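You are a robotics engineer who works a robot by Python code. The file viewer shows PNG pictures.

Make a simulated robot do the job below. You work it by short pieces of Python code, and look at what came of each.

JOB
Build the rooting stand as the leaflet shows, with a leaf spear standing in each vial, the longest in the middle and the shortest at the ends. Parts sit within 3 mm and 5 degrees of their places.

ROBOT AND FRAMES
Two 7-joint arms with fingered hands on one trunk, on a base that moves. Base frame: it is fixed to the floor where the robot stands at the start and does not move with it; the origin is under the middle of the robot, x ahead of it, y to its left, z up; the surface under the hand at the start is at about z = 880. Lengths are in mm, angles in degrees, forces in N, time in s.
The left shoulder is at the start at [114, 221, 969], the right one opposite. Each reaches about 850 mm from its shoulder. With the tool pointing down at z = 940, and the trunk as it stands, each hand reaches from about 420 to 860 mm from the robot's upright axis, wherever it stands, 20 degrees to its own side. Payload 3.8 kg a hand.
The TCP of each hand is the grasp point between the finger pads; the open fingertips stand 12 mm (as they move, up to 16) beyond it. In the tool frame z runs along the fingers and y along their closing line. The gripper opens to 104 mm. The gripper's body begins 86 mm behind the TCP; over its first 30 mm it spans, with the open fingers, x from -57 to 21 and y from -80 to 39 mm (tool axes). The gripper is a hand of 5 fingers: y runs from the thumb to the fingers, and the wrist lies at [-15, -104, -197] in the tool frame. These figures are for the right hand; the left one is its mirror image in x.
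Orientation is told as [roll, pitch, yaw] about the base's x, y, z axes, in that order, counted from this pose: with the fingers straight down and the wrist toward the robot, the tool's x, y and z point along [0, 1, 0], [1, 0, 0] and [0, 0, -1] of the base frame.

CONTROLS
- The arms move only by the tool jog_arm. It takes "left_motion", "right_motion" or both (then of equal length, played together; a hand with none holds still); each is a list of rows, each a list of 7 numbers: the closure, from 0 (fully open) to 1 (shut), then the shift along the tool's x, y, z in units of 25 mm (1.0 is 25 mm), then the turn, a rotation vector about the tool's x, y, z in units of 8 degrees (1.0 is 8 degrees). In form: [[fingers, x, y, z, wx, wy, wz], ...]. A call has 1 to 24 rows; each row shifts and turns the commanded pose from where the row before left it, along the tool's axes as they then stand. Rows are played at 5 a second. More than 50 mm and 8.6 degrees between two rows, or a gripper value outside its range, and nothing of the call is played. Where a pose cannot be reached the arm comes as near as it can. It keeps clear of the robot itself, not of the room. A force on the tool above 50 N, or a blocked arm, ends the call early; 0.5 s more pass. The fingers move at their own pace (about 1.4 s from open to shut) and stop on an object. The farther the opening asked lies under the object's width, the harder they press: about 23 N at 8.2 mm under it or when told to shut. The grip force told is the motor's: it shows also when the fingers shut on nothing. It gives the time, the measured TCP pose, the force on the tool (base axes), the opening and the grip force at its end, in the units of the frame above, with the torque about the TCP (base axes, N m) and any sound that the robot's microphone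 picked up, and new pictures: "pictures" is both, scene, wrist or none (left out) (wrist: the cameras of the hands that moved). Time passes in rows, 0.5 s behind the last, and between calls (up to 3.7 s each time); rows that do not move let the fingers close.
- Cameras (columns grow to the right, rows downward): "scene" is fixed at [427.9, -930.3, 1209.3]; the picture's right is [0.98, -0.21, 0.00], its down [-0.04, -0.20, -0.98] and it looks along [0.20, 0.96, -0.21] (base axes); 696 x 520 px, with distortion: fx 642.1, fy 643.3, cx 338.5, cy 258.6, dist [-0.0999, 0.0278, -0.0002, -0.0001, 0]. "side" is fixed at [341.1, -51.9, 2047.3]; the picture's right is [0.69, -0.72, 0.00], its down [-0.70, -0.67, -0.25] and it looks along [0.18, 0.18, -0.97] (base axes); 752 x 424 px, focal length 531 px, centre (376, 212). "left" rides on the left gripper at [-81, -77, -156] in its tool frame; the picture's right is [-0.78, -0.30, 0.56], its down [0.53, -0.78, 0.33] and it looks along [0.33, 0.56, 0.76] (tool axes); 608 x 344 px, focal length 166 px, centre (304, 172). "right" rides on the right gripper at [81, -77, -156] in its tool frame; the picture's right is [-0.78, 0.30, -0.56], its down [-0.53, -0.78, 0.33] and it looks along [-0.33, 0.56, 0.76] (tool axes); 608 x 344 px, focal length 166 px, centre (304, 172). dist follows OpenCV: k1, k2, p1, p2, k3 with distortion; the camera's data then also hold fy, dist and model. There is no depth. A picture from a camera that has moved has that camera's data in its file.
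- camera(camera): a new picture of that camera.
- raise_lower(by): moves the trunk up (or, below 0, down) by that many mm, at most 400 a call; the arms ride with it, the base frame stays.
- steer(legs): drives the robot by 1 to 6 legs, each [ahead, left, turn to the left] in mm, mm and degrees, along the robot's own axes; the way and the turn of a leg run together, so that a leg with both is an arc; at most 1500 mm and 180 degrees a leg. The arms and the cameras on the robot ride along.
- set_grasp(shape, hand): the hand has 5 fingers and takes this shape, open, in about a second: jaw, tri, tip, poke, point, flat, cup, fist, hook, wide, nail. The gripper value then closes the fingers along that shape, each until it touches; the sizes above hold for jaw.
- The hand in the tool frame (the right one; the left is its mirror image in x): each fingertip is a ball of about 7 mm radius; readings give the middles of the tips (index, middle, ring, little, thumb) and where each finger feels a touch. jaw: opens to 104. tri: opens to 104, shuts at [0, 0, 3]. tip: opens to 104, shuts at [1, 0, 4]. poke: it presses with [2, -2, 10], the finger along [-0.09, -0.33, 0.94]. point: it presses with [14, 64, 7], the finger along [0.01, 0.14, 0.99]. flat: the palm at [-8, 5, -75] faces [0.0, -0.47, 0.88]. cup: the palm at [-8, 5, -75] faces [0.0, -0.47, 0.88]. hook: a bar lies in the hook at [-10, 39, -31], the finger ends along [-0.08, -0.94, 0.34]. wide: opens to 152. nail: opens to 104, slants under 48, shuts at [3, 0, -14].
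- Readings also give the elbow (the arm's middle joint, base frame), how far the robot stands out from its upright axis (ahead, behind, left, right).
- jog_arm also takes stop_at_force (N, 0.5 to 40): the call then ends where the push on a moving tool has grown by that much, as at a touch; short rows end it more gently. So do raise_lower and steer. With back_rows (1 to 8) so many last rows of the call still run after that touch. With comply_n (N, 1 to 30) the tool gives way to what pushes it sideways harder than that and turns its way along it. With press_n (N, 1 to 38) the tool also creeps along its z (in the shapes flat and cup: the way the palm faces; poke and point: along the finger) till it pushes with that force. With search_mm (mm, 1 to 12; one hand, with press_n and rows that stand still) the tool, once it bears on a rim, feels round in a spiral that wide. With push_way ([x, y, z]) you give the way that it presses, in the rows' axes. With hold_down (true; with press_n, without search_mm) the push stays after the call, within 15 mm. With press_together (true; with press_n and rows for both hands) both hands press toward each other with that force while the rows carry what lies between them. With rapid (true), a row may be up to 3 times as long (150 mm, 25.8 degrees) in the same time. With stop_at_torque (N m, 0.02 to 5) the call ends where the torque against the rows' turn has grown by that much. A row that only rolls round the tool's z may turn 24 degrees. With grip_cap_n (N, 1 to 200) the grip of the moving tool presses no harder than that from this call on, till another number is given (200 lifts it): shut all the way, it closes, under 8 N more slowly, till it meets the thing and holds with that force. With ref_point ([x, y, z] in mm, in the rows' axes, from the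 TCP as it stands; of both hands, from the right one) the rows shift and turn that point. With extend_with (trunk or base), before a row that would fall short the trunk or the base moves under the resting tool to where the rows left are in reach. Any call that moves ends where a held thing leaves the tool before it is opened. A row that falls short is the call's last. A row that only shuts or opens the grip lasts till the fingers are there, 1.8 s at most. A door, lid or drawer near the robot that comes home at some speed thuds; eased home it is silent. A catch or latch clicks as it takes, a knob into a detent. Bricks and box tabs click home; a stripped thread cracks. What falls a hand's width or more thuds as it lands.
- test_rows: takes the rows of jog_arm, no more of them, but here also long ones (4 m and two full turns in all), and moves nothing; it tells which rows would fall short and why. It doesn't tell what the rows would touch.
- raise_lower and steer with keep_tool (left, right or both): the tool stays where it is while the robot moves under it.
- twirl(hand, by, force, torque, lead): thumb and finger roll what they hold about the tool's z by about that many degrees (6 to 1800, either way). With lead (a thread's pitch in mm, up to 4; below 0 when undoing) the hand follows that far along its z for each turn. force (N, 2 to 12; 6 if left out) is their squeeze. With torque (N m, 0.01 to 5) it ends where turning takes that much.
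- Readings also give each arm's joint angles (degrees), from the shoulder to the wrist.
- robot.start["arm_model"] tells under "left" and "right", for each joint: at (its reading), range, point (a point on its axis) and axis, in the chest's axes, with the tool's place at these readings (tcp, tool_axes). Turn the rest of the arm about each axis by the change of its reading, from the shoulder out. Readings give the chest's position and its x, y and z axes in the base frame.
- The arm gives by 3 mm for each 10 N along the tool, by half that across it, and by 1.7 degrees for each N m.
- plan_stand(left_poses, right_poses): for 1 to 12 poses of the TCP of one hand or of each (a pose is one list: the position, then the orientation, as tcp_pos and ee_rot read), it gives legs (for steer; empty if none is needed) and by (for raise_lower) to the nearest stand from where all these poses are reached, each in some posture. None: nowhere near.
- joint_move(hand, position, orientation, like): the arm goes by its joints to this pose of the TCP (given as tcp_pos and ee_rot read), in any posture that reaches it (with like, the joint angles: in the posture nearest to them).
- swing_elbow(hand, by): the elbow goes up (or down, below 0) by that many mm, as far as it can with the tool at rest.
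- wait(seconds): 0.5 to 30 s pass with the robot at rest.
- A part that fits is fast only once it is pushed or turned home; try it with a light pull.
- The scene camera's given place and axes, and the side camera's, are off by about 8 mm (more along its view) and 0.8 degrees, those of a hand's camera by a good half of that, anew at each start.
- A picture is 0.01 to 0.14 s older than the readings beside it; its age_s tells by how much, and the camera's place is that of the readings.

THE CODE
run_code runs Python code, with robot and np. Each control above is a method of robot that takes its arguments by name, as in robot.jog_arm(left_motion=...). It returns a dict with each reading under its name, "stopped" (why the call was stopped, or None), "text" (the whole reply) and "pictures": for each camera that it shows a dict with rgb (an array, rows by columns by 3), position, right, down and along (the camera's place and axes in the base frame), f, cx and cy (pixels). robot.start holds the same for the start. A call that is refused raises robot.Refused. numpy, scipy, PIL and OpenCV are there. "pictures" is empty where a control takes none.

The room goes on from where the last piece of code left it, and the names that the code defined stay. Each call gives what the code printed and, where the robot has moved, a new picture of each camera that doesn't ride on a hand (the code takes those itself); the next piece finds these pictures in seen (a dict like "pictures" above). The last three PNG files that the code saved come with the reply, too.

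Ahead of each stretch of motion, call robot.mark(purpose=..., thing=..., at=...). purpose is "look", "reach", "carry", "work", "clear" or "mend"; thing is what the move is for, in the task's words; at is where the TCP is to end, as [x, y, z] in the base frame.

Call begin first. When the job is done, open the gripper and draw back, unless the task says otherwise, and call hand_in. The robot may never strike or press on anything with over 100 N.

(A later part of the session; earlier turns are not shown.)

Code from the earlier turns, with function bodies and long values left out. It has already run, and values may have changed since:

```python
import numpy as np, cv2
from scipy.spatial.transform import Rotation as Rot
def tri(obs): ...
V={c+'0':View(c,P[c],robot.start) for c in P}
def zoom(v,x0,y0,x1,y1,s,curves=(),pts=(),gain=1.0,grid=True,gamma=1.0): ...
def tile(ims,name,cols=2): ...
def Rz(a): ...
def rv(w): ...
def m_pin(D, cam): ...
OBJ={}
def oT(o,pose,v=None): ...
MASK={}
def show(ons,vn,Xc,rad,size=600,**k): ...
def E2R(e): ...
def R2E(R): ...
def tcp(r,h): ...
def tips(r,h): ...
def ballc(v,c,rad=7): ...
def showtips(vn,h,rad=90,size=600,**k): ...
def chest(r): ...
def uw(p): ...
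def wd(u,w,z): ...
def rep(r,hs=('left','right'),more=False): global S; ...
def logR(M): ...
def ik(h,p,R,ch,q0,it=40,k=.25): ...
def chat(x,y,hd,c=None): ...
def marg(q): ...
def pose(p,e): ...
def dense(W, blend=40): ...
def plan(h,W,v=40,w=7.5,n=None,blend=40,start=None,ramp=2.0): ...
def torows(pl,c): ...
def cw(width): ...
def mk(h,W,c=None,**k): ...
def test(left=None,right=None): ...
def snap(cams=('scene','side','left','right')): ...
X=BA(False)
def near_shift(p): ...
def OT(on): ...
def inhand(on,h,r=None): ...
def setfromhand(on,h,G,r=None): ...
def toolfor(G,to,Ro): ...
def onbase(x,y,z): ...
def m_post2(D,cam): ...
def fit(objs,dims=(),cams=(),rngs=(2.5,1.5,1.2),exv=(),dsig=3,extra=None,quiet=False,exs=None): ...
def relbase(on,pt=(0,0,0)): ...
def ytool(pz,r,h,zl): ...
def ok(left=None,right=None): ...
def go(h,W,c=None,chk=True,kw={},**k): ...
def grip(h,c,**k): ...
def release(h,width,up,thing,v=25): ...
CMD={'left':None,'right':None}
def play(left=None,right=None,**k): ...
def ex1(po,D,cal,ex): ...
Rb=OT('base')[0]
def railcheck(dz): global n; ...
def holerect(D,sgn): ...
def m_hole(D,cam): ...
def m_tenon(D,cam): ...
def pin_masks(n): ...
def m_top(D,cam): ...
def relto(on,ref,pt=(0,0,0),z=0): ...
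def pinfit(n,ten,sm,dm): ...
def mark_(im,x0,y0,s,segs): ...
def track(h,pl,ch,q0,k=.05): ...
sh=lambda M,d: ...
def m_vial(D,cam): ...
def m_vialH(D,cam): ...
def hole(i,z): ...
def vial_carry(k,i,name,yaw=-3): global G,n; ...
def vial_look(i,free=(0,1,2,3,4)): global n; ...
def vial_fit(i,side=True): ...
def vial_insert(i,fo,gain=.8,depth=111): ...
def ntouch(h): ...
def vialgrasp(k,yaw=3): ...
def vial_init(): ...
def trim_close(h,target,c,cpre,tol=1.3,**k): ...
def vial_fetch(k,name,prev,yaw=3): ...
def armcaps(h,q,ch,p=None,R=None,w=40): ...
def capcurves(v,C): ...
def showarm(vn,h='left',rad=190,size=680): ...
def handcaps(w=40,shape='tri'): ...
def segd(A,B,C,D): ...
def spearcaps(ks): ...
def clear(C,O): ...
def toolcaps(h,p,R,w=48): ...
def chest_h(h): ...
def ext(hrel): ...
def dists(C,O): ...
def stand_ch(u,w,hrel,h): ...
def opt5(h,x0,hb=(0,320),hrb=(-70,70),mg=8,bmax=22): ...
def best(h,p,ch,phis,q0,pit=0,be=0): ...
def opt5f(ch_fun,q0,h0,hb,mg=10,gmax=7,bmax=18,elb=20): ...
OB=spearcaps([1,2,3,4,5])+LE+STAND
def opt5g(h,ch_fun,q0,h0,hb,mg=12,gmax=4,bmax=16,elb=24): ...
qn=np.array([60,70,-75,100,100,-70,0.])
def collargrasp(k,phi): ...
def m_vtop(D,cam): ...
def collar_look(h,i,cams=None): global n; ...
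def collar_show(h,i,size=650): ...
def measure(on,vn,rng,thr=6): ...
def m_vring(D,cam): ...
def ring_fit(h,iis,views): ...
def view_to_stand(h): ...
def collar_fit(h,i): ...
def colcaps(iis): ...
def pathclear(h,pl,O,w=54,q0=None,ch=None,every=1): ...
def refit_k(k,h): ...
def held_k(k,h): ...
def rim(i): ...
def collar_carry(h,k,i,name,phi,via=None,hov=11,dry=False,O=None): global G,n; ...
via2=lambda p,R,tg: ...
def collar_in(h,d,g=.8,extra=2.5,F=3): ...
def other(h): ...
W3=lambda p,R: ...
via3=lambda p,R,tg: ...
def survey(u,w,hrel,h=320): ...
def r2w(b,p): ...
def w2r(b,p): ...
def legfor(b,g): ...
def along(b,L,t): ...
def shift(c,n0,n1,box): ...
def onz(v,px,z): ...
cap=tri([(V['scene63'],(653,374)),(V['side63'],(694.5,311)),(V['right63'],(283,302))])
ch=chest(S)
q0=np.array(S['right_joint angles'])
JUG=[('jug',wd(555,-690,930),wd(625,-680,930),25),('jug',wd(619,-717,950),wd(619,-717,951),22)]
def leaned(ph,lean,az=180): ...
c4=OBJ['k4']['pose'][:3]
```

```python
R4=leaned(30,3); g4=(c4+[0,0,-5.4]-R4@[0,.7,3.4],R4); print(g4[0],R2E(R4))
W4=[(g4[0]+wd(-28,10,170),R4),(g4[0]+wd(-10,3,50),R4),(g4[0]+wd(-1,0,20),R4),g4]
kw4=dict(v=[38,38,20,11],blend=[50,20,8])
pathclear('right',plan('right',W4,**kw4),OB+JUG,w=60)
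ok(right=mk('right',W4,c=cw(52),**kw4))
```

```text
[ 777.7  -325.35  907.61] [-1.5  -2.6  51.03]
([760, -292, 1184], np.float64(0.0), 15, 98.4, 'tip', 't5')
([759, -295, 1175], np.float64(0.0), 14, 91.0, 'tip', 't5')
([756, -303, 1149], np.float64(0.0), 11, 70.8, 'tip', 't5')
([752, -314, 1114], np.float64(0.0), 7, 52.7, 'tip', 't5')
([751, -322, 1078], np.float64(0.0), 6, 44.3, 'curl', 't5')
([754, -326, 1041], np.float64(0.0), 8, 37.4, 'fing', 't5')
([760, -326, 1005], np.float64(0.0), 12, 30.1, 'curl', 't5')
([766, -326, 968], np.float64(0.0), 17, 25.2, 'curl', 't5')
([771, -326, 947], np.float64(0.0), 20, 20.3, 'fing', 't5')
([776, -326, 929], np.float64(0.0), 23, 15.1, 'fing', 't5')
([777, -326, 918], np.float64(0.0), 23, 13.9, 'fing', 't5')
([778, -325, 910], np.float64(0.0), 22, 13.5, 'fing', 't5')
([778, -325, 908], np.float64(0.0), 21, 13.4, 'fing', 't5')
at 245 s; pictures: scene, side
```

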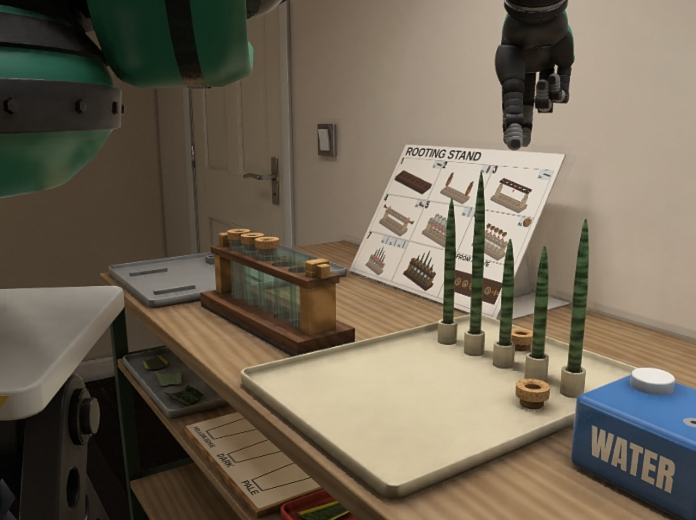

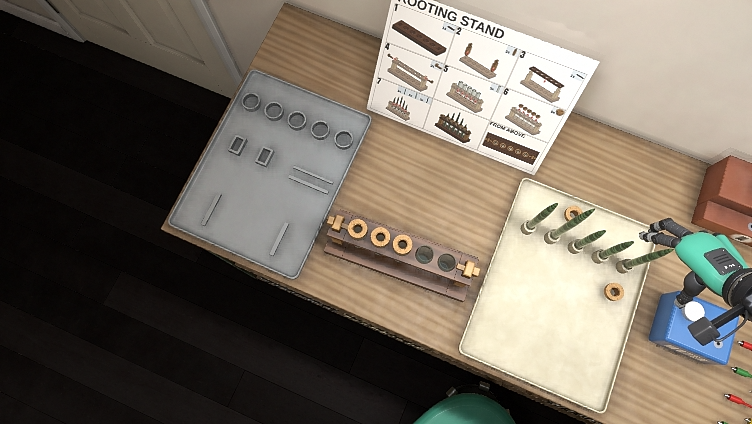

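```python
robot.mark(purpose='reach',thing='fourth collar',at=g4[0].tolist())
W4=[(g4[0]+wd(-20,14,170),R4),(g4[0]+wd(-10,3,60),R4),(g4[0]+wd(-3,0,22),R4)]
go('right',W4,c=cw(52),v=[36,36,18],blend=[50,20],kw=dict(more=True,grip_cap_n=10))
n=snap(('scene','side','right'))
tile([showtips(f'{c}{n}','right',70,500) for c in ['scene','side']]+[show(['k4'],f'{c}{n}',c4+[0,0,10],60,500) for c in ['scene','right']],'a.png')
```

```text
t 247.5 stopped: None
  right [773.9, -325.4, 930.6] [-1.6, -2.5, 51.4] F [-0.3, -0.3, 0.8] T [-0.01, 0.01, -0.01] w 52.1 g 0.1 q [81, 119, -123, 121, 18, -33, 80]
   tips [[9.4, 33.1, 3.7], [-8.3, 32.8, 4.0], [-25.5, -6.7, -54.0], [-36.1, -8.1, -61.9], [0.3, -34.3, 2.6]]
  > right joints allow a turn about the tool's z of: [120.0, -330.0]
snap 64
at 248 s; pictures: scene, side, a.png
```

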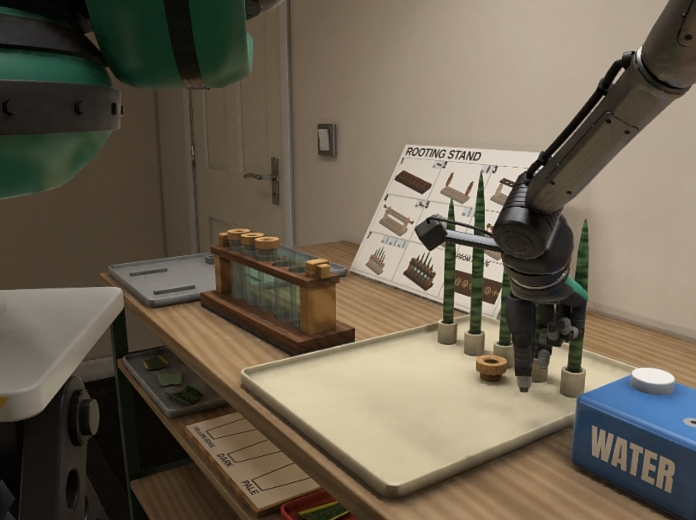

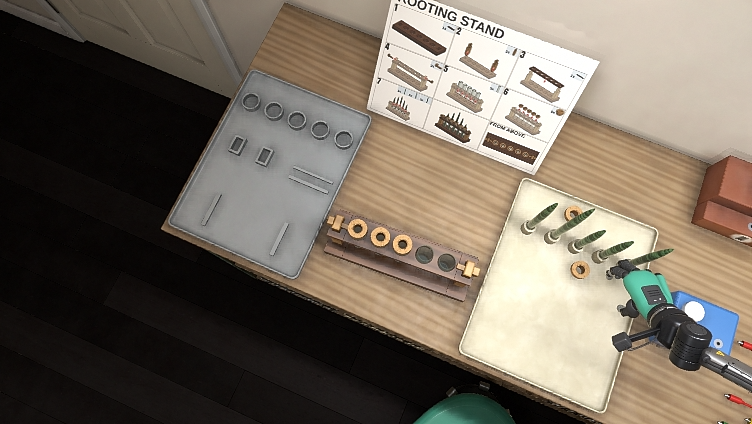

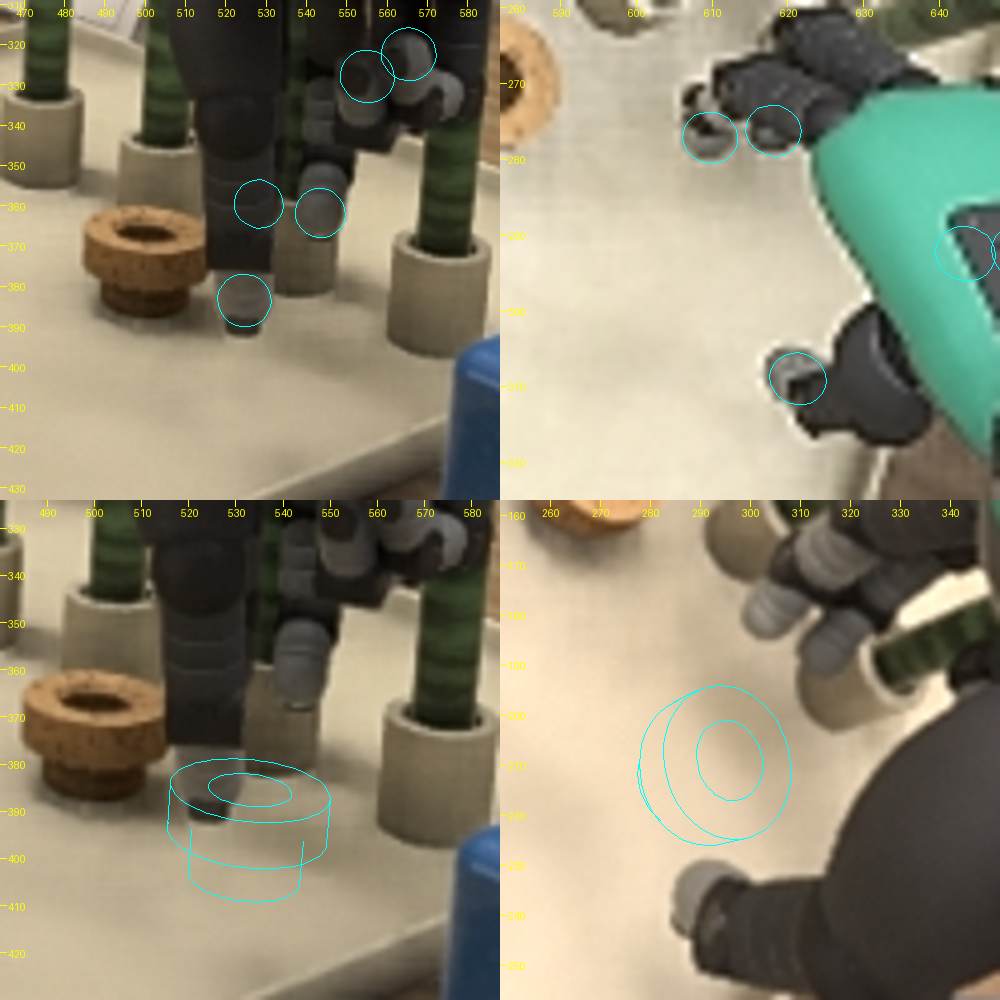

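```python
print(S['text'][-400:])
k4n=tri([(V['scene64'],(500,366.5)),(V['side64'],(580.5,268.5))]); print(k4n,uw(k4n),k4n-c4)
o=OBJ['k4']; o['pose'][:3]=np.r_[k4n[:2],909.6]; o['views']=['scene64','side64','right64']; o['free']=[0,1,2]; o.pop('keep',None)
fit(['k4'],rngs=(3,1.8,1.2)); print(uw(o['pose'][:3]))
for nm,c,box in [('t1','side',(515,195,562,240)),('t2 k5','side',(545,200,600,245)),('t3','side',(565,228,610,256)),('t5','scene',(574,215,598,280)),('t5h','scene',(558,366,575,400)),('jug','scene',(590,365,690,480)),('stand','scene',(200,222,355,350)),('tray','scene',(360,440,470,500))]:
    try: print(nm,c,shift(c,63,64,box))
    except Exception as e: print(nm,'fail')
tile([show(['k4'],f'{c}{n}',o['pose'][:3],60,500) for c in ['scene','side','right']]+[zoom(V['right64'],150,60,400,310,2)],'a.png')
```

```text
118.6, -122.8, 121.4, 17.8, -33.0, 79.9]
right_elbow: [691.0, -678.0, 1326.5]
right joints allow a turn about the tool's z of: [120.0, -330.0]
trunk travel left (down, up): [-396.0, 61.0]
robot x, y, heading: [218.4, -519.5, 83.6]
stands out: [436.0, 363.0, 580.0, 594.0]
chest position: [215.1, -544.9, 1326.2]
chest axes: [[0.11, 0.9939, -0.0112], [-0.9939, 0.11, 0.0001], [0.0014, 0.0111, 0.9999]]
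[ 772.93 -244.24  900.14] [ 634.06 -505.01  900.14] [-5.38 80.5  -9.5 ]
k4 [ 774.09 -246.78  910.49    0.      0.      0.  ] sd [0.3  0.36 0.33]
k4/scene64:42,0.43 k4/side64:41,0.56 k4/right64:27,0.32
[ 634.24 -507.8   910.49]
t1 side (array([-0.02,  0.  ], dtype=float32), 1.0)
t2 k5 side (array([-0.  ,  0.01], dtype=float32), 1.0)
t3 side (array([ 0.05, -0.  ], dtype=float32), 1.0)
t5 scene (array([0.1 , 0.03], dtype=float32), 0.96)
t5h scene (array([-0.04, -0.04], dtype=float32), 0.98)
jug scene (array([-0., -0.], dtype=float32), 1.0)
stand scene (array([0.  , 0.01], dtype=float32), 1.0)
tray scene (array([0.  , 0.08], dtype=float32), 0.99)
at 248 s; pictures: a.png
```

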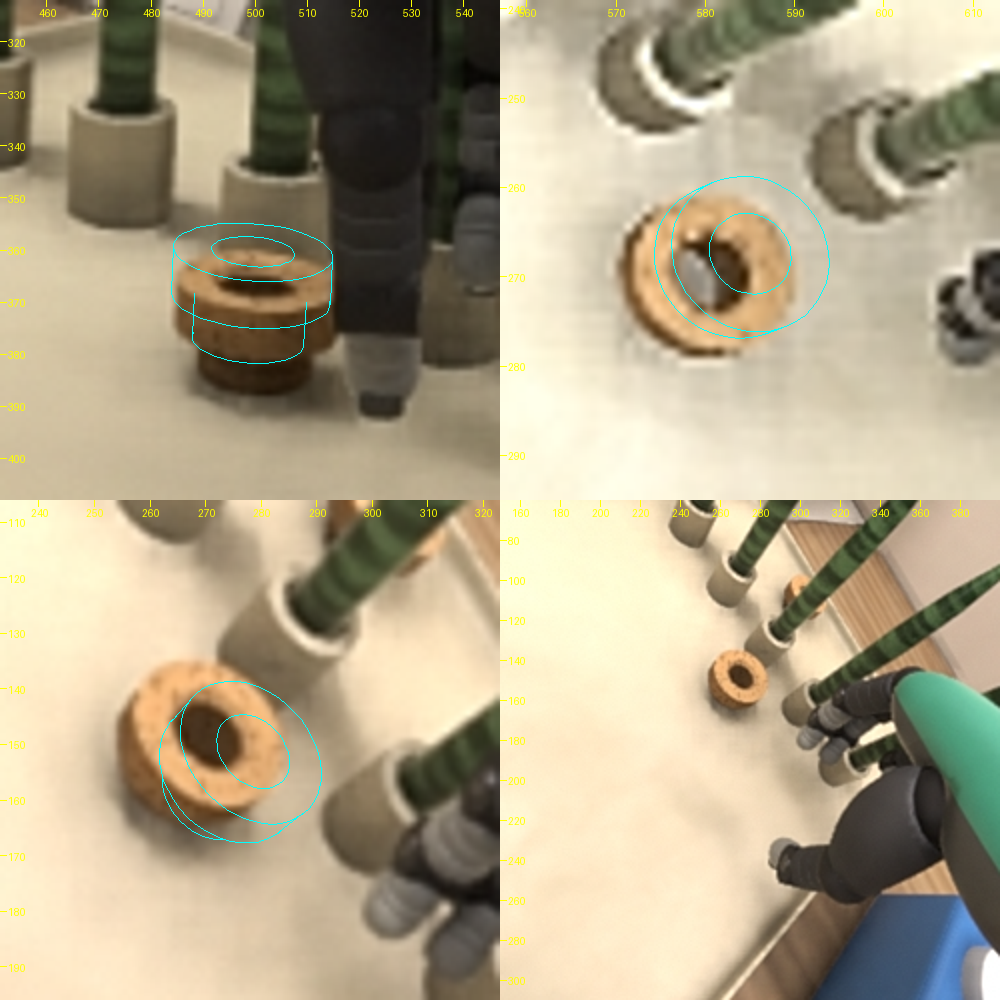

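```python
n=snap(('scene','side','right'))
k4n=tri([(V[f'scene{n}'],(491,363.5)),(V[f'side{n}'],(580.5,268.5)),(V[f'right{n}'],(271,148))]); print(k4n,uw(k4n))
o['pose'][:3]=np.r_[k4n[:2],909.6]; o['views']=[f'scene{n}',f'side{n}',f'right{n}']
fit(['k4'],rngs=(3,1.8,1.2)); print(uw(o['pose'][:3]), np.linalg.norm(o['pose'][:2]-[778.3,-324.7]))
print(shift('side',64,n,(565,255,597,285)),shift('right',64,n,(245,128,290,172)))
tile([show(['k4'],f'{c}{n}',o['pose'][:3],50,450) for c in ['scene','side','right']],'a.png',cols=3)
```

```text
snap 65
[ 766.26 -241.14  905.88] [ 628.94 -499.73  905.88]
k4 [ 764.85 -242.96  909.84    0.      0.      0.  ] sd [0.16 0.2  0.17]
k4/scene65:72,0.16 k4/side65:61,0.27 k4/right65:61,0.60
[ 626.98 -500.92  909.84] 82.8353820255853
(array([-0.  ,  0.01], dtype=float32), 1.0) (array([0.01, 0.01], dtype=float32), 1.0)
at 248 s; pictures: a.png
```

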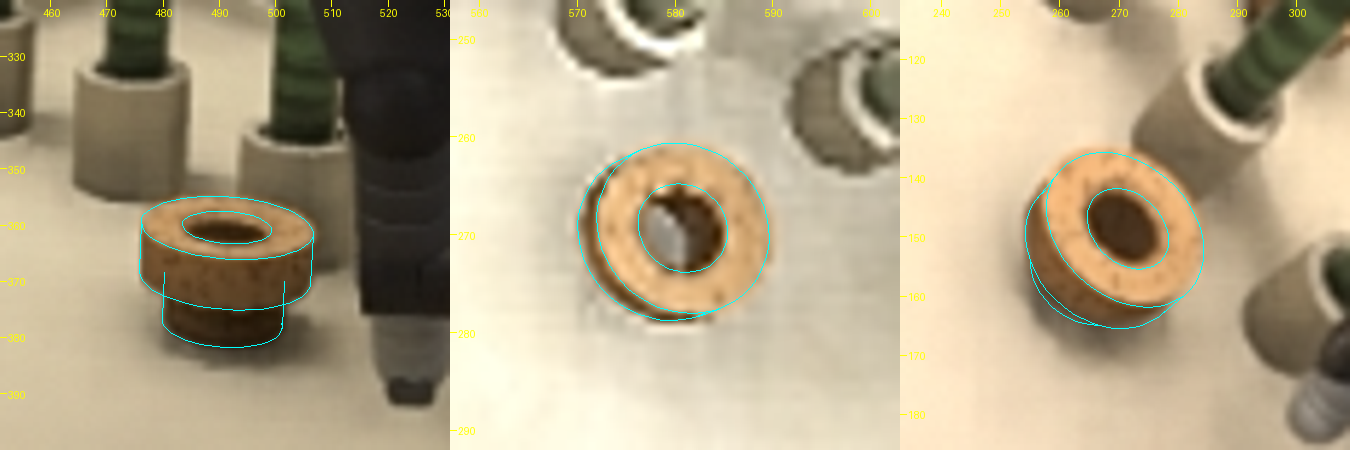

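```python
c4=OBJ['k4']['pose'][:3].copy()
HOLD=[(f'h{k}',np.r_[X[f'u{k}'][:2],880],np.r_[X[f'u{k}'][:2],903],14.) for k in range(1,6)]
OB2=OB+HOLD+JUG
ch=chest(S); q0=np.array(S['right_joint angles'])
def kgrasp(c,ph,be,ga=0):
    R=E2R([0,0,21+ph])@rv([ga,0,0])@rv([0,be,0]); return (c+[0,0,-5.6]-R@[0,.7,3.4],R)
for ph in [60,70,80,90,100]:
    for be in [-12,-18,-24,-30]:
        p,R=kgrasp(c4,ph,be); q,e=ik('right',p,R,ch,q0,it=100,k=.1)
        C=armcaps('right',q,ch,p,R,w=50); D_=dists(C,OB2); i=np.argsort(D_.min(1))[:3]
        print(ph,be,np.round(q),round(e,1),round(marg(q)),[(C[j][0],OB2[D_[j].argmin()][0],round(D_[j].min())) for j in i])
```

```text
60 -12 [  57.   99. -101.  110.   20.  -24.   63.] 0.0 34 [('tip', 'h3', 0), ('curl', 't3', 5), ('curl', 't3', 6)]
60 -18 [  57.   98. -101.  112.   13.  -31.   67.] 0.0 32 [('tip', 'h3', 1), ('curl', 't3', 5), ('curl', 't3', 6)]
60 -24 [  57.   96. -102.  114.    7.  -39.   68.] 0.0 30 [('tip', 'h3', 1), ('curl', 't3', 7), ('curl', 't3', 8)]
60 -30 [  56.   94. -102.  115.    3.  -47.   69.] 0.0 29 [('tip', 'h3', 1), ('curl', 't3', 10), ('curl', 't3', 11)]
70 -12 [ 53. 100. -97. 108.  27. -14.  49.] 0.0 36 [('curl', 't3', 0), ('curl', 't3', 1), ('tip', 'h3', 5)]
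70 -18 [  56.  100. -101.  111.   12.  -22.   59.] 0.0 33 [('curl', 't3', 2), ('curl', 't3', 3), ('tip', 'h3', 5)]
70 -24 [  56.   99. -102.  113.    3.  -29.   64.] 0.0 31 [('tip', 'h3', 6), ('curl', 't3', 6), ('curl', 't3', 7)]
70 -30 [  55.   97. -103.  115.   -3.  -37.   67.] 0.0 29 [('tip', 'h3', 6), ('curl', 't3', 10), ('curl', 't3', 11)]
80 -12 [ 30. 100. -78. 104.  45.  -4.  27.] 0.0 40 [('curl', 't3', -3), ('curl', 't3', -2), ('palm', 't3', 7)]
80 -18 [ 53. 100. -98. 108.  16. -12.  48.] 0.0 36 [('curl', 't3', 1), ('curl', 't3', 2), ('tip', 'h3', 10)]
80 -24 [  56.  100. -103.  111.   -1.  -19.   60.] 0.0 33 [('curl', 't3', 6), ('curl', 't3', 7), ('tip', 'h3', 11)]
80 -30 [  55.   99. -104.  113.  -11.  -26.   66.] 0.0 31 [('tip', 'h3', 11), ('curl', 't3', 12), ('curl', 't3', 13)]
90 -12 [  5. 102. -56. 101.  13.   7.  55.] 0.0 43 [('curl', 't3', -2), ('curl', 't3', -1), ('palm', 't3', 7)]
90 -18 [ 34. 101. -82. 105.  20.  -1.  39.] 0.0 39 [('curl', 't3', 3), ('curl', 't3', 4), ('tip', 'h3', 16)]
90 -24 [  58.  101. -105.  108.   -3.   -8.   54.] 0.0 36 [('curl', 't3', 9), ('curl', 't3', 10), ('tip', 'h3', 16)]
90 -30 [  59.  101. -108.  111.  -21.  -16.   68.] 0.0 33 [('curl', 't3', 15), ('curl', 't3', 16), ('tip', 'h3', 17)]
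100 -12 [ 12. 100. -62.  96.  -8.  16.  66.] 0.0 47 [('curl', 't3', 1), ('curl', 't3', 1), ('palm', 't3', 7)]
100 -18 [ 28. 100. -77. 101.  -2.   9.  54.] 0.0 43 [('curl', 't3', 7), ('curl', 't3', 7), ('tip', 'h4', 17)]
100 -24 [  55.  101. -102.  104.   -0.    3.   45.] 0.0 40 [('curl', 't3', 12), ('curl', 't3', 13), ('tip', 'h4', 17)]
100 -30 [  78.  104. -123.  107.  -24.   -3.   60.] 0.0 24 [('tip', 'h4', 17), ('curl', 't3', 18), ('curl', 't3', 19)]
at 248 s; pictures: none, as the robot has not moved
```

```python
for ph,be in [(100,-23),(105,-23),(110,-23),(115,-23),(110,-20)]:
    p,R=kgrasp(c4,ph,be); q,e=ik('right',p,R,ch,q0,it=100,k=.1)
    C=armcaps('right',q,ch,p,R,w=50); D_=dists(C,OB2); i=np.argsort(D_.min(1))[:5]
    print(ph,be,np.round(q),round(e,1),round(marg(q)),[(C[j][0],OB2[D_[j].argmin()][0],round(D_[j].min())) for j in i])
def ringcaps(iis):
    O=[]
    for i in iis:
        for a in np.arange(12)*np.pi/6:
            O.append((f'c{i}',rim(i)+[13*np.cos(a),13*np.sin(a),6],rim(i)+[13*np.cos(a+.52),13*np.sin(a+.52),6],6.))
    return O
TEN=[(f'ten{s}',onb,onb2,12.) for s in (1,-1) for onb,onb2 in [(np.r_[OBJ['base']['pose'][:2],997]+Rb@[-7,s*137.8,0],np.r_[OBJ['base']['pose'][:2],997]+Rb@[7,s*137.8,0])]]
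for ph in [5,15,25,35,45]:
    p,R=kgrasp(rim(4)+[0,0,11.7],ph,-23); q,e=ik('right',p,R,ch,qn,it=100,k=.1)
    print('v4',ph,np.round(q),round(e,1),round(marg(q)),clear(armcaps('right',q,ch,p,R,w=46),ringcaps([2,3,5])+TEN))
g4=kgrasp(c4,105,-23)
W4=[(g4[0]+wd(-42,-25,40),kgrasp(c4,80,-17)[1]),(g4[0]-g4[1][:,2]*26,g4[1])]
kw4=dict(v=[22,14],blend=[25],w=7)
pl=plan('right',W4,start=CMD['right'],**kw4); q=pathclear('right',pl,OB2+[('k4',c4-[0,0,18],c4-[0,0,17],20)],w=52)
for x in track('right',pl,ch,q0): print(x)
```

```text
100 -23 [ 50. 101. -97. 104.   1.   4.  45.] 0.0 40 [('curl', 't3', 11), ('curl', 't3', 12), ('tip', 'h4', 17), ('tip', 'h3', 22), ('thumb', 'h4', 25)]
105 -23 [ 48. 100. -96. 102.  -2.   9.  45.] 0.0 42 [('curl', 't3', 13), ('curl', 't3', 13), ('tip', 'h4', 14), ('thumb', 'h4', 22), ('tip', 'h3', 25)]
110 -23 [ 48. 100. -95.  99.  -6.  14.  45.] 0.0 45 [('tip', 'h4', 12), ('curl', 't3', 14), ('curl', 't3', 16), ('thumb', 'h4', 18), ('wrist', 't5', 23)]
115 -23 [ 48.  99. -95.  97.  -8.  19.  44.] 0.0 47 [('tip', 'h4', 9), ('curl', 't3', 14), ('thumb', 'h4', 15), ('wrist', 't5', 16), ('curl', 't3', 18)]
110 -20 [ 38.  99. -86.  97.  -9.  17.  51.] 0.0 47 [('curl', 't3', 11), ('tip', 'h4', 12), ('curl', 't3', 13), ('wrist', 't5', 16), ('thumb', 'h4', 18)]
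v4 5 [  81.   23.  -96.   59.   52. -101.   87.] 0.0 14 (np.float64(23.4), 'tip', 'c3')
v4 15 [ 80.  28. -93.  68.  46. -98.  82.] 0.0 17 (np.float64(17.9), 'tip', 'c3')
v4 25 [ 77.  32. -90.  75.  41. -95.  76.] 0.0 20 (np.float64(12.0), 'fing', 'c3')
v4 35 [ 75.  36. -88.  82.  37. -91.  69.] 0.0 24 (np.float64(6.1), 'fing', 'c3')
v4 45 [ 72.  40. -85.  88.  34. -86.  62.] 0.0 29 (np.float64(0.5), 'tip', 'c3')
([775, -326, 930], np.float64(0.0), 23, 16.8, 'fing', 't5')
([774, -325, 930], np.float64(0.0), 23, 17.7, 'curl', 't5')
([770, -321, 932], np.float64(0.0), 22, 15.7, 'curl', 't5')
([765, -316, 934], np.float64(0.0), 22, 17.3, 'curl', 't5')
([760, -310, 936], np.float64(0.0), 22, 23.2, 'curl', 't5')
([754, -305, 938], np.float64(0.0), 22, 23.2, 'tip', 'k4')
([749, -299, 941], np.float64(0.0), 22, 24.4, 'tip', 'k4')
([745, -294, 942], np.float64(0.0), 22, 24.8, 'tip', 'k4')
([743, -289, 943], np.float64(0.0), 23, 25.3, 'tip', 'k4')
([741, -284, 944], np.float64(0.0), 24, 26.1, 'tip', 'k4')
([741, -275, 942], np.float64(0.0), 26, 26.6, 'tip', 'k4')
([745, -267, 939], np.float64(0.0), 29, 25.0, 'tip', 'k4')
([750, -258, 935], np.float64(0.0), 33, 23.0, 'tip', 'k4')
([755, -252, 932], np.float64(0.0), 36, 21.3, 'tip', 'k4')
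([756, -250, 931], np.float64(0.0), 37, 20.5, 'tip', 'k4')
([81, 118, -123, 121, 17, -33, 81], np.float64(0.0))
([80, 118, -122, 121, 16, -32, 81], np.float64(0.0))
([78, 117, -121, 122, 15, -31, 78], np.float64(0.0))
([75, 116, -119, 122, 14, -28, 75], np.float64(0.0))
([72, 116, -116, 122, 14, -26, 71], np.float64(0.0))
([69, 115, -113, 122, 14, -23, 66], np.float64(0.0))
([66, 114, -110, 122, 14, -21, 62], np.float64(0.0))
([62, 113, -107, 122, 15, -18, 57], np.float64(0.0))
([57, 112, -103, 121, 16, -15, 51], np.float64(0.0))
([51, 111, -97, 120, 18, -12, 46], np.float64(0.0))
([48, 110, -94, 118, 17, -8, 42], np.float64(0.0))
([43, 109, -91, 115, 17, -3, 38], np.float64(0.0))
([38, 107, -86, 111, 15, 3, 36], np.float64(0.0))
([34, 105, -82, 108, 12, 7, 35], np.float64(0.0))
([33, 105, -81, 107, 11, 8, 35], np.float64(0.0))
at 248 s; pictures: none, as the robot has not moved
```

```python
g4=kgrasp(c4,104,-23)
robot.mark(purpose='mend',thing='fourth collar, which slid away from its place',at=g4[0].tolist())
W4=[(g4[0]+wd(-48,-30,40),kgrasp(c4,76,-16)[1]),(g4[0]-g4[1][:,2]*26,g4[1])]
go('right',W4,c=cw(52),start=CMD['right'],v=[22,14],blend=[25],w=7.5,kw=dict(more=True))
n=snap(('scene','side','right'))
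tile([showtips(f'{c}{n}','right',80,550) for c in ['scene','side']]+[show(['k4'],f'{c}{n}',c4+[0,0,10],60,550) for c in ['scene','right']],'a.png')
print(g4[0]-g4[1][:,2]*26-tcp(S,'right')[0])
```

```text
t 250.7 stopped: None
  right [755.6, -250.8, 931.5] [-22.8, 0.0, 125.1] F [0.0, -0.4, 0.0] T [0.02, -0.02, -0.01] w 52.1 g 0.2 q [31, 105, -80, 107, 16, 8, 32]
   tips [[9.4, 33.1, 3.7], [-8.3, 32.8, 4.0], [-25.5, -6.7, -54.0], [-36.1, -8.1, -61.9], [0.3, -34.3, 2.6]]
  > right joints allow a turn about the tool's z of: [0.0, -260.0]
snap 66
[ 0.24  0.67 -0.19]
at 251 s; pictures: scene, side, a.png
```

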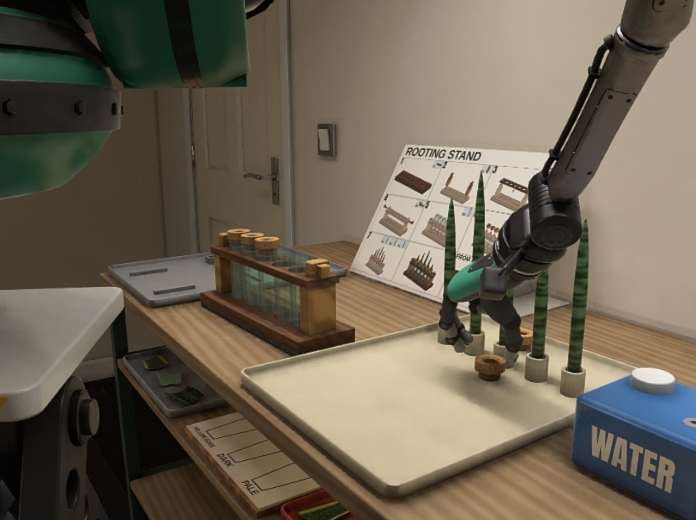

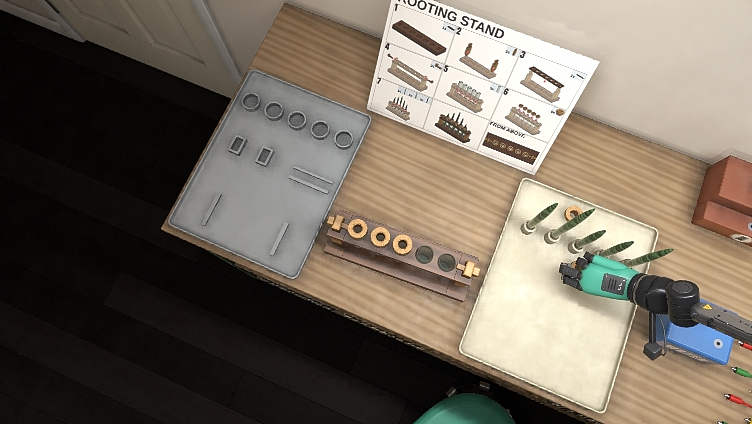

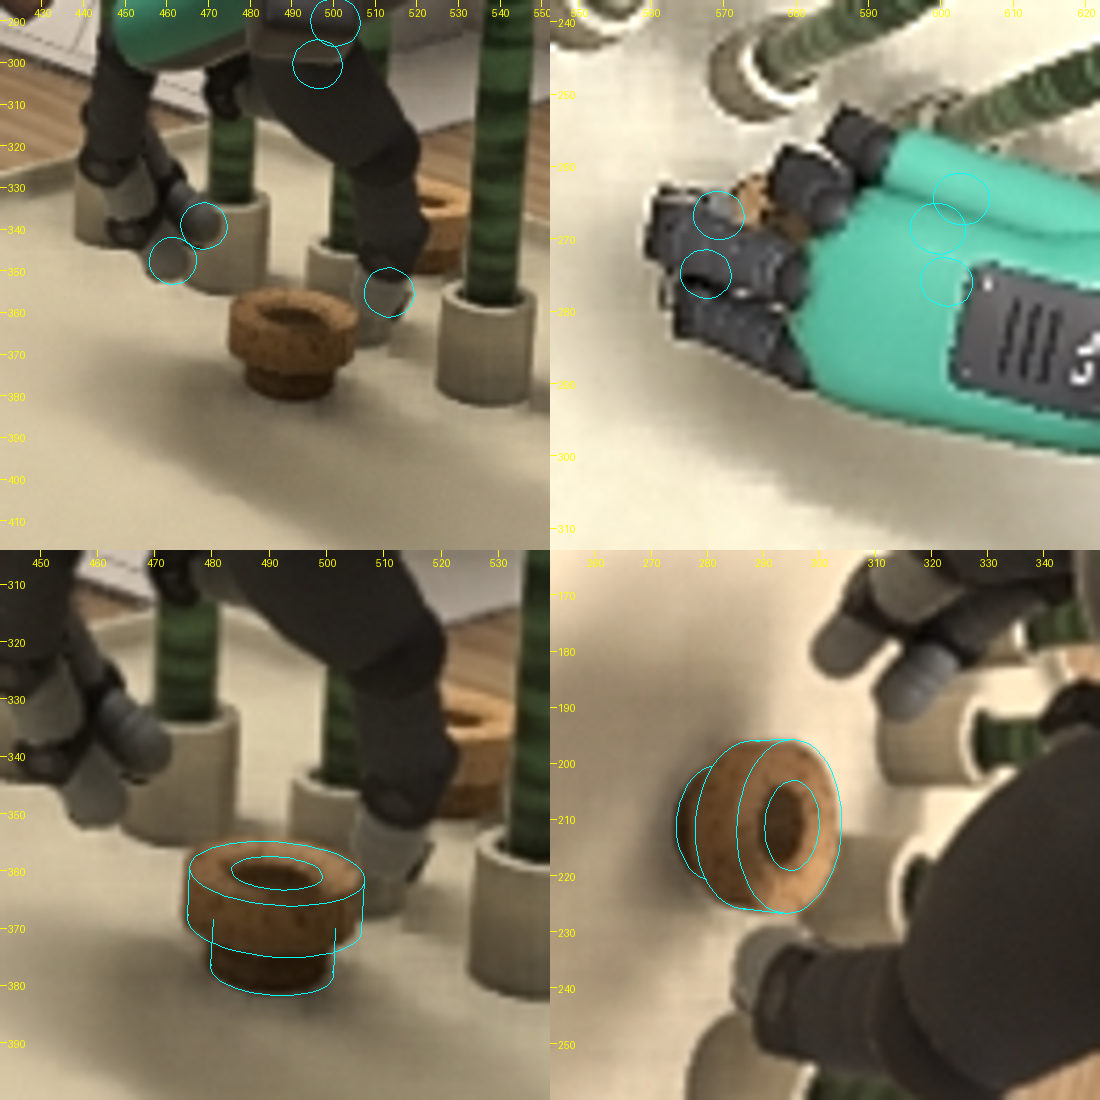

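```python
o=OBJ['k4']; o['views']=[f'scene{n}','side65',f'right{n}']; o['free']=[0,1]; o['pose'][2]=909.7
fit(['k4'],rngs=(2,1.3)); c4=o['pose'][:3].copy()
g4=kgrasp(c4,104,-23); p,R=tcp(S,'right')
robot.mark(purpose='reach',thing='fourth collar',at=g4[0].tolist())
go('right',[(g4[0],R)],c=cw(52),v=7,ramp=1.5,kw=dict(stop_at_force=2.5,more=True))
n=snap(('scene','side','right'))
tile([showtips(f'{c}{n}','right',80,550) for c in ['scene','side']]+[show(['k4'],f'{c}{n}',c4+[0,0,0],55,550) for c in ['scene','right']],'a.png')
print(g4[0]-tcp(S,'right')[0], tips(S,'right')[[0,1,4]]-c4)
```

```text
k4 [ 764.64 -243.58  909.7     0.      0.      0.  ] sd [0.14 0.18]
k4/scene66:59,0.69 k4/side65:61,0.30 k4/right66:67,0.23
t 252.3 stopped: None
  right [763.0, -245.5, 907.5] [-22.8, 0.0, 124.9] F [-1.1, 0.7, -0.2] T [0.02, -0.02, 0.0] w 52.1 g 0.1 q [34, 101, -83, 102, 17, 8, 29]
   tips [[9.4, 33.1, 3.7], [-8.3, 32.8, 4.0], [-25.5, -6.7, -54.0], [-36.1, -8.1, -61.9], [0.3, -34.3, 2.6]]
  > right joints allow a turn about the tool's z of: [0.0, -220.0]
snap 67
[ 0.95  0.59 -0.27] [[-26.51  21.09  -9.25]
 [-12.86  30.24  -2.67]
 [ 18.59 -29.63  -4.71]]
at 252 s; pictures: scene, side, a.png
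```

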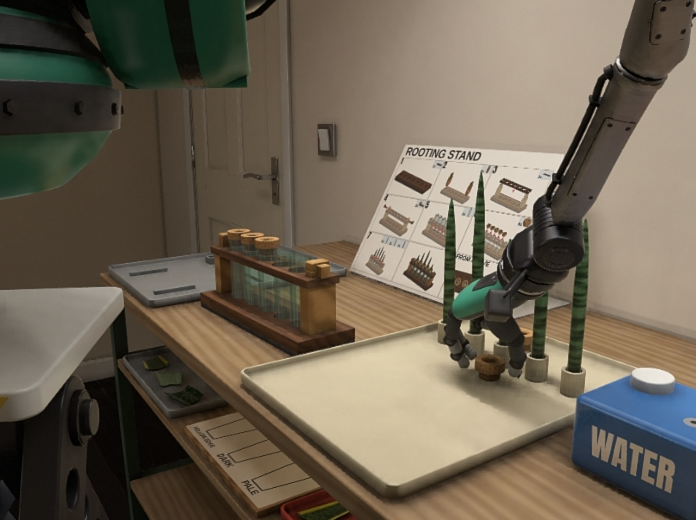

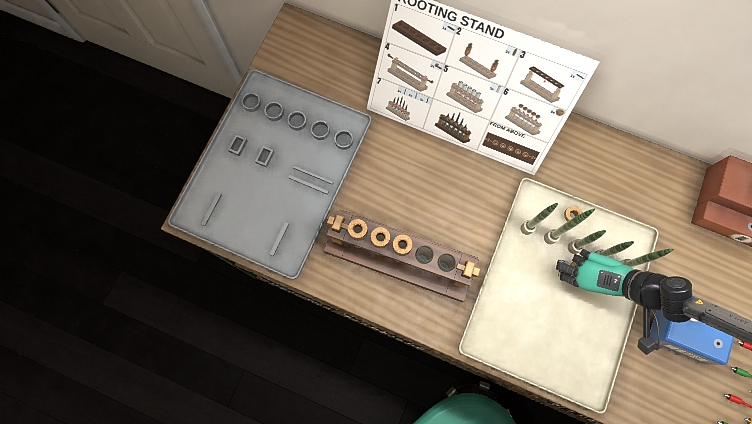

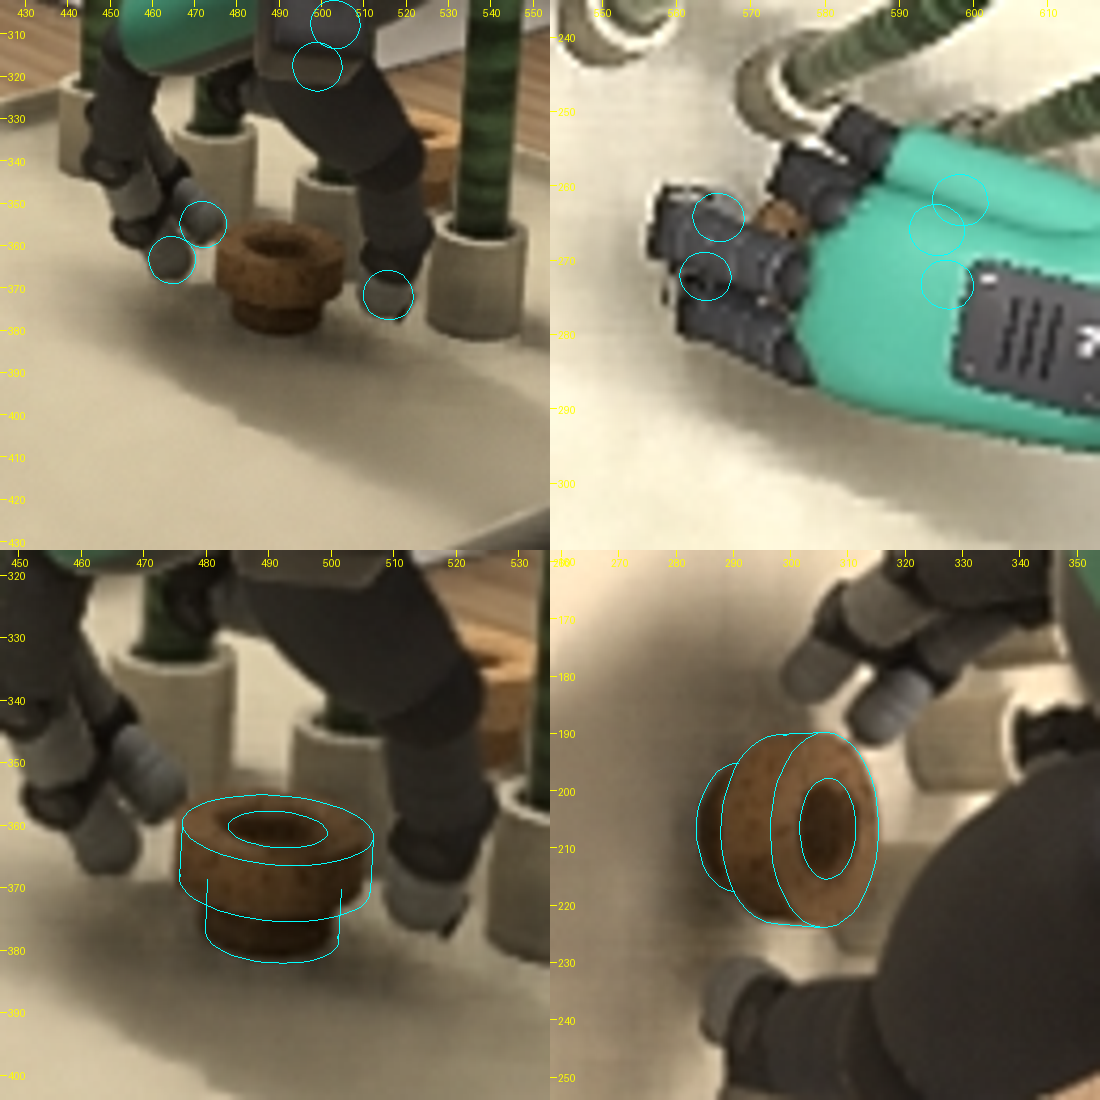

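```python
print(shift('scene',65,66,(478,352,504,386)),shift('scene',66,67,(478,352,504,386)))
play(right=[[.85,0,0,0,0,0,0]],more=True,grip_cap_n=10)
n=snap(('scene','side','right'))
def hand_masks(k,h):
    v=V[f'scene{n}']; T=tips(S,h)[[0,1,4]]; cam=v.pose()[1]; dk=np.linalg.norm(OBJ[k]['pose'][:3]-cam)
    MASK[(k,f'scene{n}')]=[v.proj(ballc(v,q,8.5)).tolist() for q in T]; v=V[f'{h}{n}']
    MASK[(k,f'{h}{n}')]=[v.proj(ballc(v,T[2],9)).tolist(),[(x if h=='left' else 608-x,y) for x,y in[(280,180),(292,200),(298,212),(315,212),(315,240),(280,240)]]]
held_k('k4','right')
```

```text
(array([-1.24, -0.54], dtype=float32), 0.83) (array([-0.17, -0.27], dtype=float32), 0.89)
t 253.7 stopped: None
  right [762.8, -245.3, 907.8] [-22.9, 0.0, 124.9] F [-0.2, -0.7, 0.8] T [-0.02, -0.05, 0.0] w 32.0 g 9.6 q [34, 101, -83, 102, 17, 8, 29]
   tips [[9.5, 21.5, 4.1], [-8.2, 22.2, 4.1], [-25.3, -7.3, -59.5], [-35.8, -7.1, -66.0], [0.4, -23.5, 3.7]]
  > left_mean force: [-0.08, -0.05, -0.04]
  > right_mean force: [0.1, 0.04, 0.05]
  > right_touch: [[7.1, 16.7, 5.3], [-7.8, 17.0, 3.8], -, -, [-1.2, -19.2, 3.2]]
  > right joints allow a turn about the tool's z of: [0.0, -220.0]
snap 68
k4 [ 763.78 -246.84  912.75    4.65    0.04    0.  ] sd [0.54 0.84 0.5  1.09 1.28]
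k4/scene68:35,0.14 k4/right68:23,0.57
in hand [-1.86 -1.83 -4.59] axis in tool [-19.8   -3.83]
at 254 s; pictures: scene, side, a.png
```

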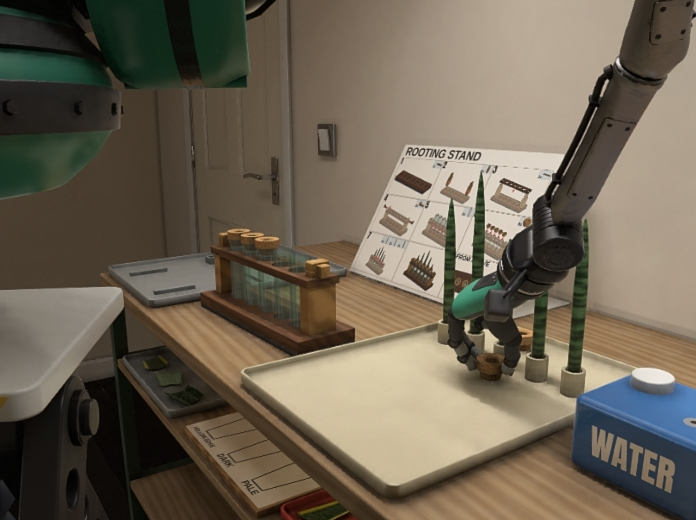

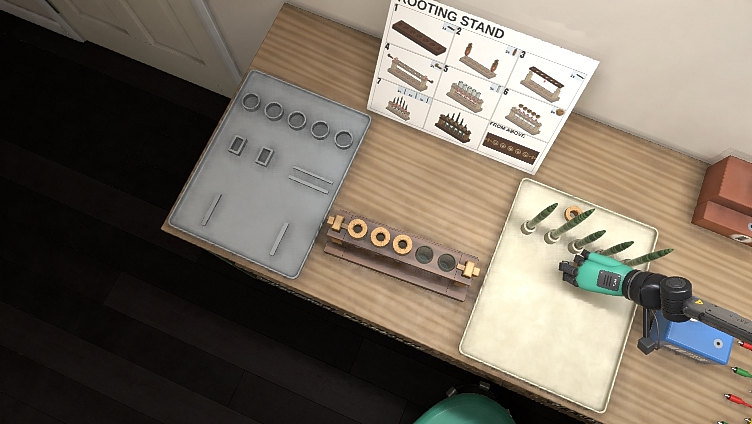

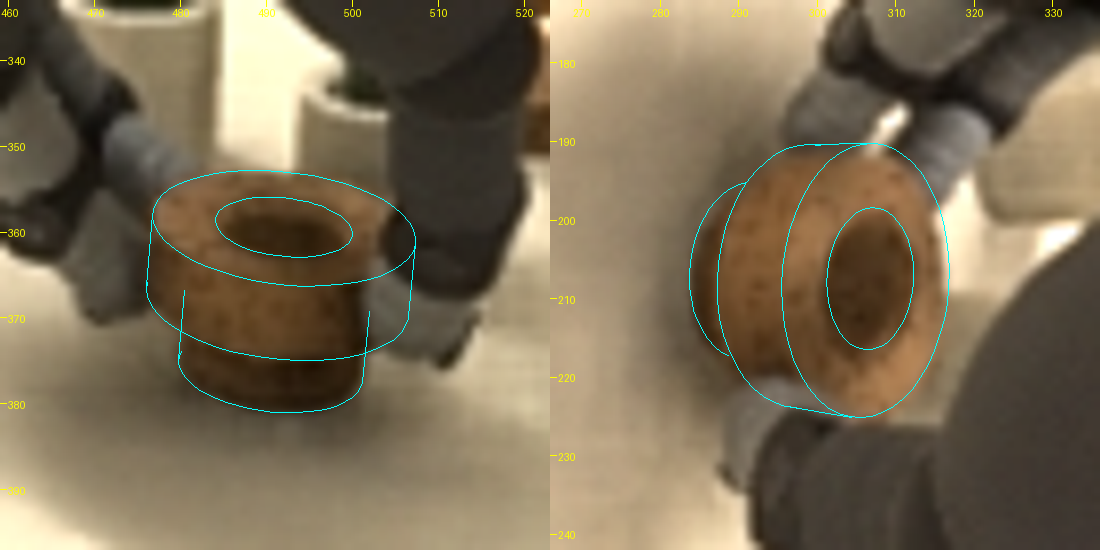

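```python
THR=[(286,222),(292,218),(298,219),(303,224),(316,225),(318,250),(286,250)]
def held_k(k,h,thr=None,prior=None,show_=True):
    o=OBJ[k]; o['views']=[f'scene{n}',f'{h}{n}']; o['free']=[0,1,2,3,4]; o['keep']=lambda P,vn:np.hypot(P[:,0],P[:,1])>11
    v=V[f'scene{n}']; T=tips(S,h)[[0,1,4]]; cam=v.pose()[1]; dk=np.linalg.norm(o['pose'][:3]-cam); p_,R_=tcp(S,h)
    MASK[(k,f'scene{n}')]=[v.proj(ballc(v,q-R_[:,2]*s,9)).tolist() for q in T if np.linalg.norm(q-cam)<dk+3 for s in (0,10)]; v=V[f'{h}{n}']
    MASK[(k,f'{h}{n}')]=[thr]
    fit([k],rngs=(2.2,1.5,1.2)); Gk=inhand(k,h); print('in hand',Gk[1],'axis in tool',np.degrees(np.arcsin(Gk[0][:2,2])))
    if show_: tile([show([k],f'{c}{n}',o['pose'][:3]-[0,0,8],40,550,gain=1.3) for c in ['scene',h]],'a.png')
OBJ['k4']['pose']=np.r_[c4+[-.5,.5,.3],0,0,0]
held_k('k4','right',THR)
```

```text
k4 [ 763.88 -247.21  912.88    4.71    0.59    0.  ] sd [0.46 0.81 0.49 1.   0.87]
k4/scene68:44,0.17 k4/right68:31,0.52
in hand [-1.78 -2.18 -4.76] axis in tool [-20.63  -4.19]
at 254 s; pictures: a.png
```

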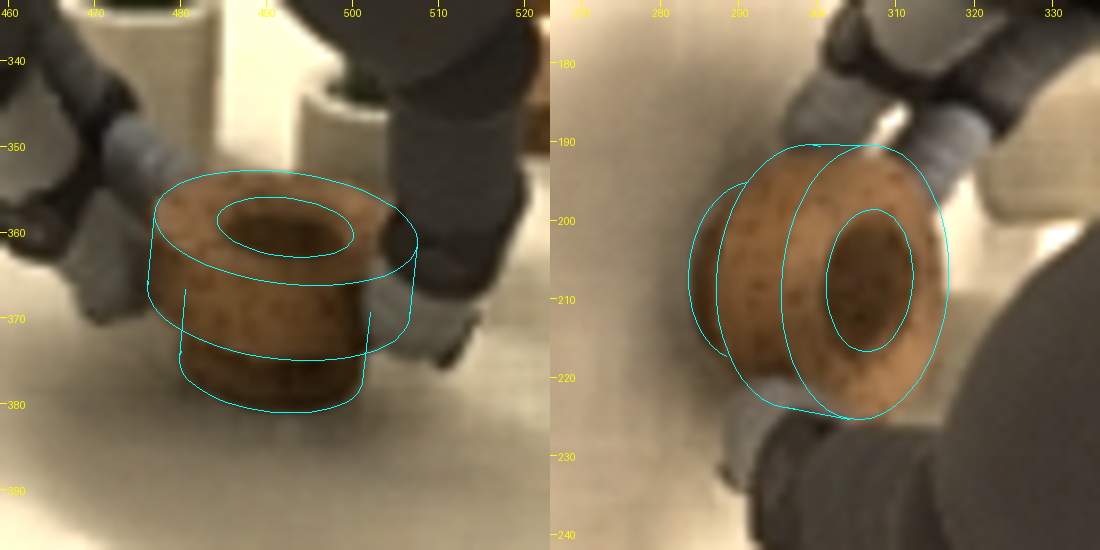

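```python
def tipprior(k,h,sig=(.8,.5)):
    p_,R_=tcp(S,h); T=tips(S,h)[[0,1,4]]
    def ex_(po,D,cal,ex):
        Rk,tk=oT(OBJ[k],po[k]); q=(T-tk)@Rk; r=np.hypot(q[:,0],q[:,1]); return np.r_[(r[0]-r[1])/sig[0],((r[0]+r[1])/2-r[2]-.2)/sig[1]/2]
    return ex_
OBJ['k4']['pose']=np.r_[c4+[-.5,.5,.3],0,0,0]
fit(['k4'],rngs=(2,1.3,1.2),extra=tipprior('k4','right',(.3,.15)),exv=[f'right{n}'],exs=[1,1,1,.05,.05,.05])
Gk=inhand('k4','right'); print(Gk[1],np.degrees(np.arcsin(Gk[0][:2,2])))
Rk,tk=OT('k4'); print((tips(S,'right')[[0,1,4]]-tk)@Rk)
tile([show(['k4'],f'{c}{n}',tk-[0,0,8],40,500,gain=1.3) for c in ['scene','right']],'a.png')
via4=lambda p,R,tg:[(p-R[:,2]*35+wd(-6,0,0),R),(np.r_[p[:2]+wd(-85,70,0)[:2],1045],Rz(-25)@R),(np.r_[tg[0][:2]+wd(0,-70,0)[:2],1062],tg[1])]
q=collar_carry('right','k4',4,'fourth collar',20,via4,dry=True,O=OB2)
```

```text
k4 [ 765.06 -244.65  911.69    5.09    0.44    0.  ] sd [0.31 0.27 0.26 0.95 0.83]
right68 [ 0.93 -1.14  0.06  0.01  0.01 -0.  ]
k4/scene68:44,0.09 k4/right68:40,0.18
[-3.57 -0.76 -2.72] [-20.28  -4.43]
[[-20.34  11.82 -12.62]
 [ -7.42  22.3   -6.54]
 [ 12.12 -19.89  -5.62]]
target [ 539.89   15.43 1036.61] [-20.34   4.43  41.12]
([764, -244, 907], np.float64(0.0), 42, 12.8, 'curl', 't3')
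([761, -246, 912], np.float64(0.0), 41, 16.2, 'curl', 't3')
([752, -251, 928], np.float64(0.0), 36, 26.5, 'curl', 't3')
([738, -250, 949], np.float64(0.0), 31, 38.6, 'curl', 't3')
([717, -240, 975], np.float64(0.0), 22, 53.6, 'curl', 't3')
([692, -228, 1005], np.float64(0.0), 15, 70.4, 'curl', 't2')
([667, -213, 1033], np.float64(0.0), 9, 84.5, 'curl', 't2')
([651, -196, 1045], np.float64(0.0), 8, 78.3, 'fing', 'stand')
([640, -178, 1048], np.float64(0.0), 10, 63.4, 'tip', 'stand')
([628, -159, 1050], np.float64(0.0), 14, 47.2, 'tip', 'stand')
([617, -139, 1053], np.float64(0.0), 18, 34.0, 'tip', 'stand')
([605, -119, 1055], np.float64(0.0), 22, 25.3, 'tip', 'stand')
([594, -100, 1057], np.float64(0.0), 15, 22.4, 'tip', 'stand')
([582, -80, 1059], np.float64(0.0), 9, 24.0, 'tip', 'stand')
([573, -64, 1060], np.float64(0.0), 5, 24.8, 'tip', 'stand')
([561, -38, 1059], np.float64(0.0), 4, 23.6, 'tip', 'stand')
([546, -1, 1052], np.float64(0.0), 7, 17.8, 'tip', 'stand')
([540, 15, 1045], np.float64(0.0), 10, 11.6, 'tip', 'stand')
([540, 15, 1039], np.float64(0.0), 11, 5.8, 'tip', 'stand')
([540, 15, 1037], np.float64(0.0), 11, 3.8, 'tip', 'stand')
at 254 s; pictures: a.png
```

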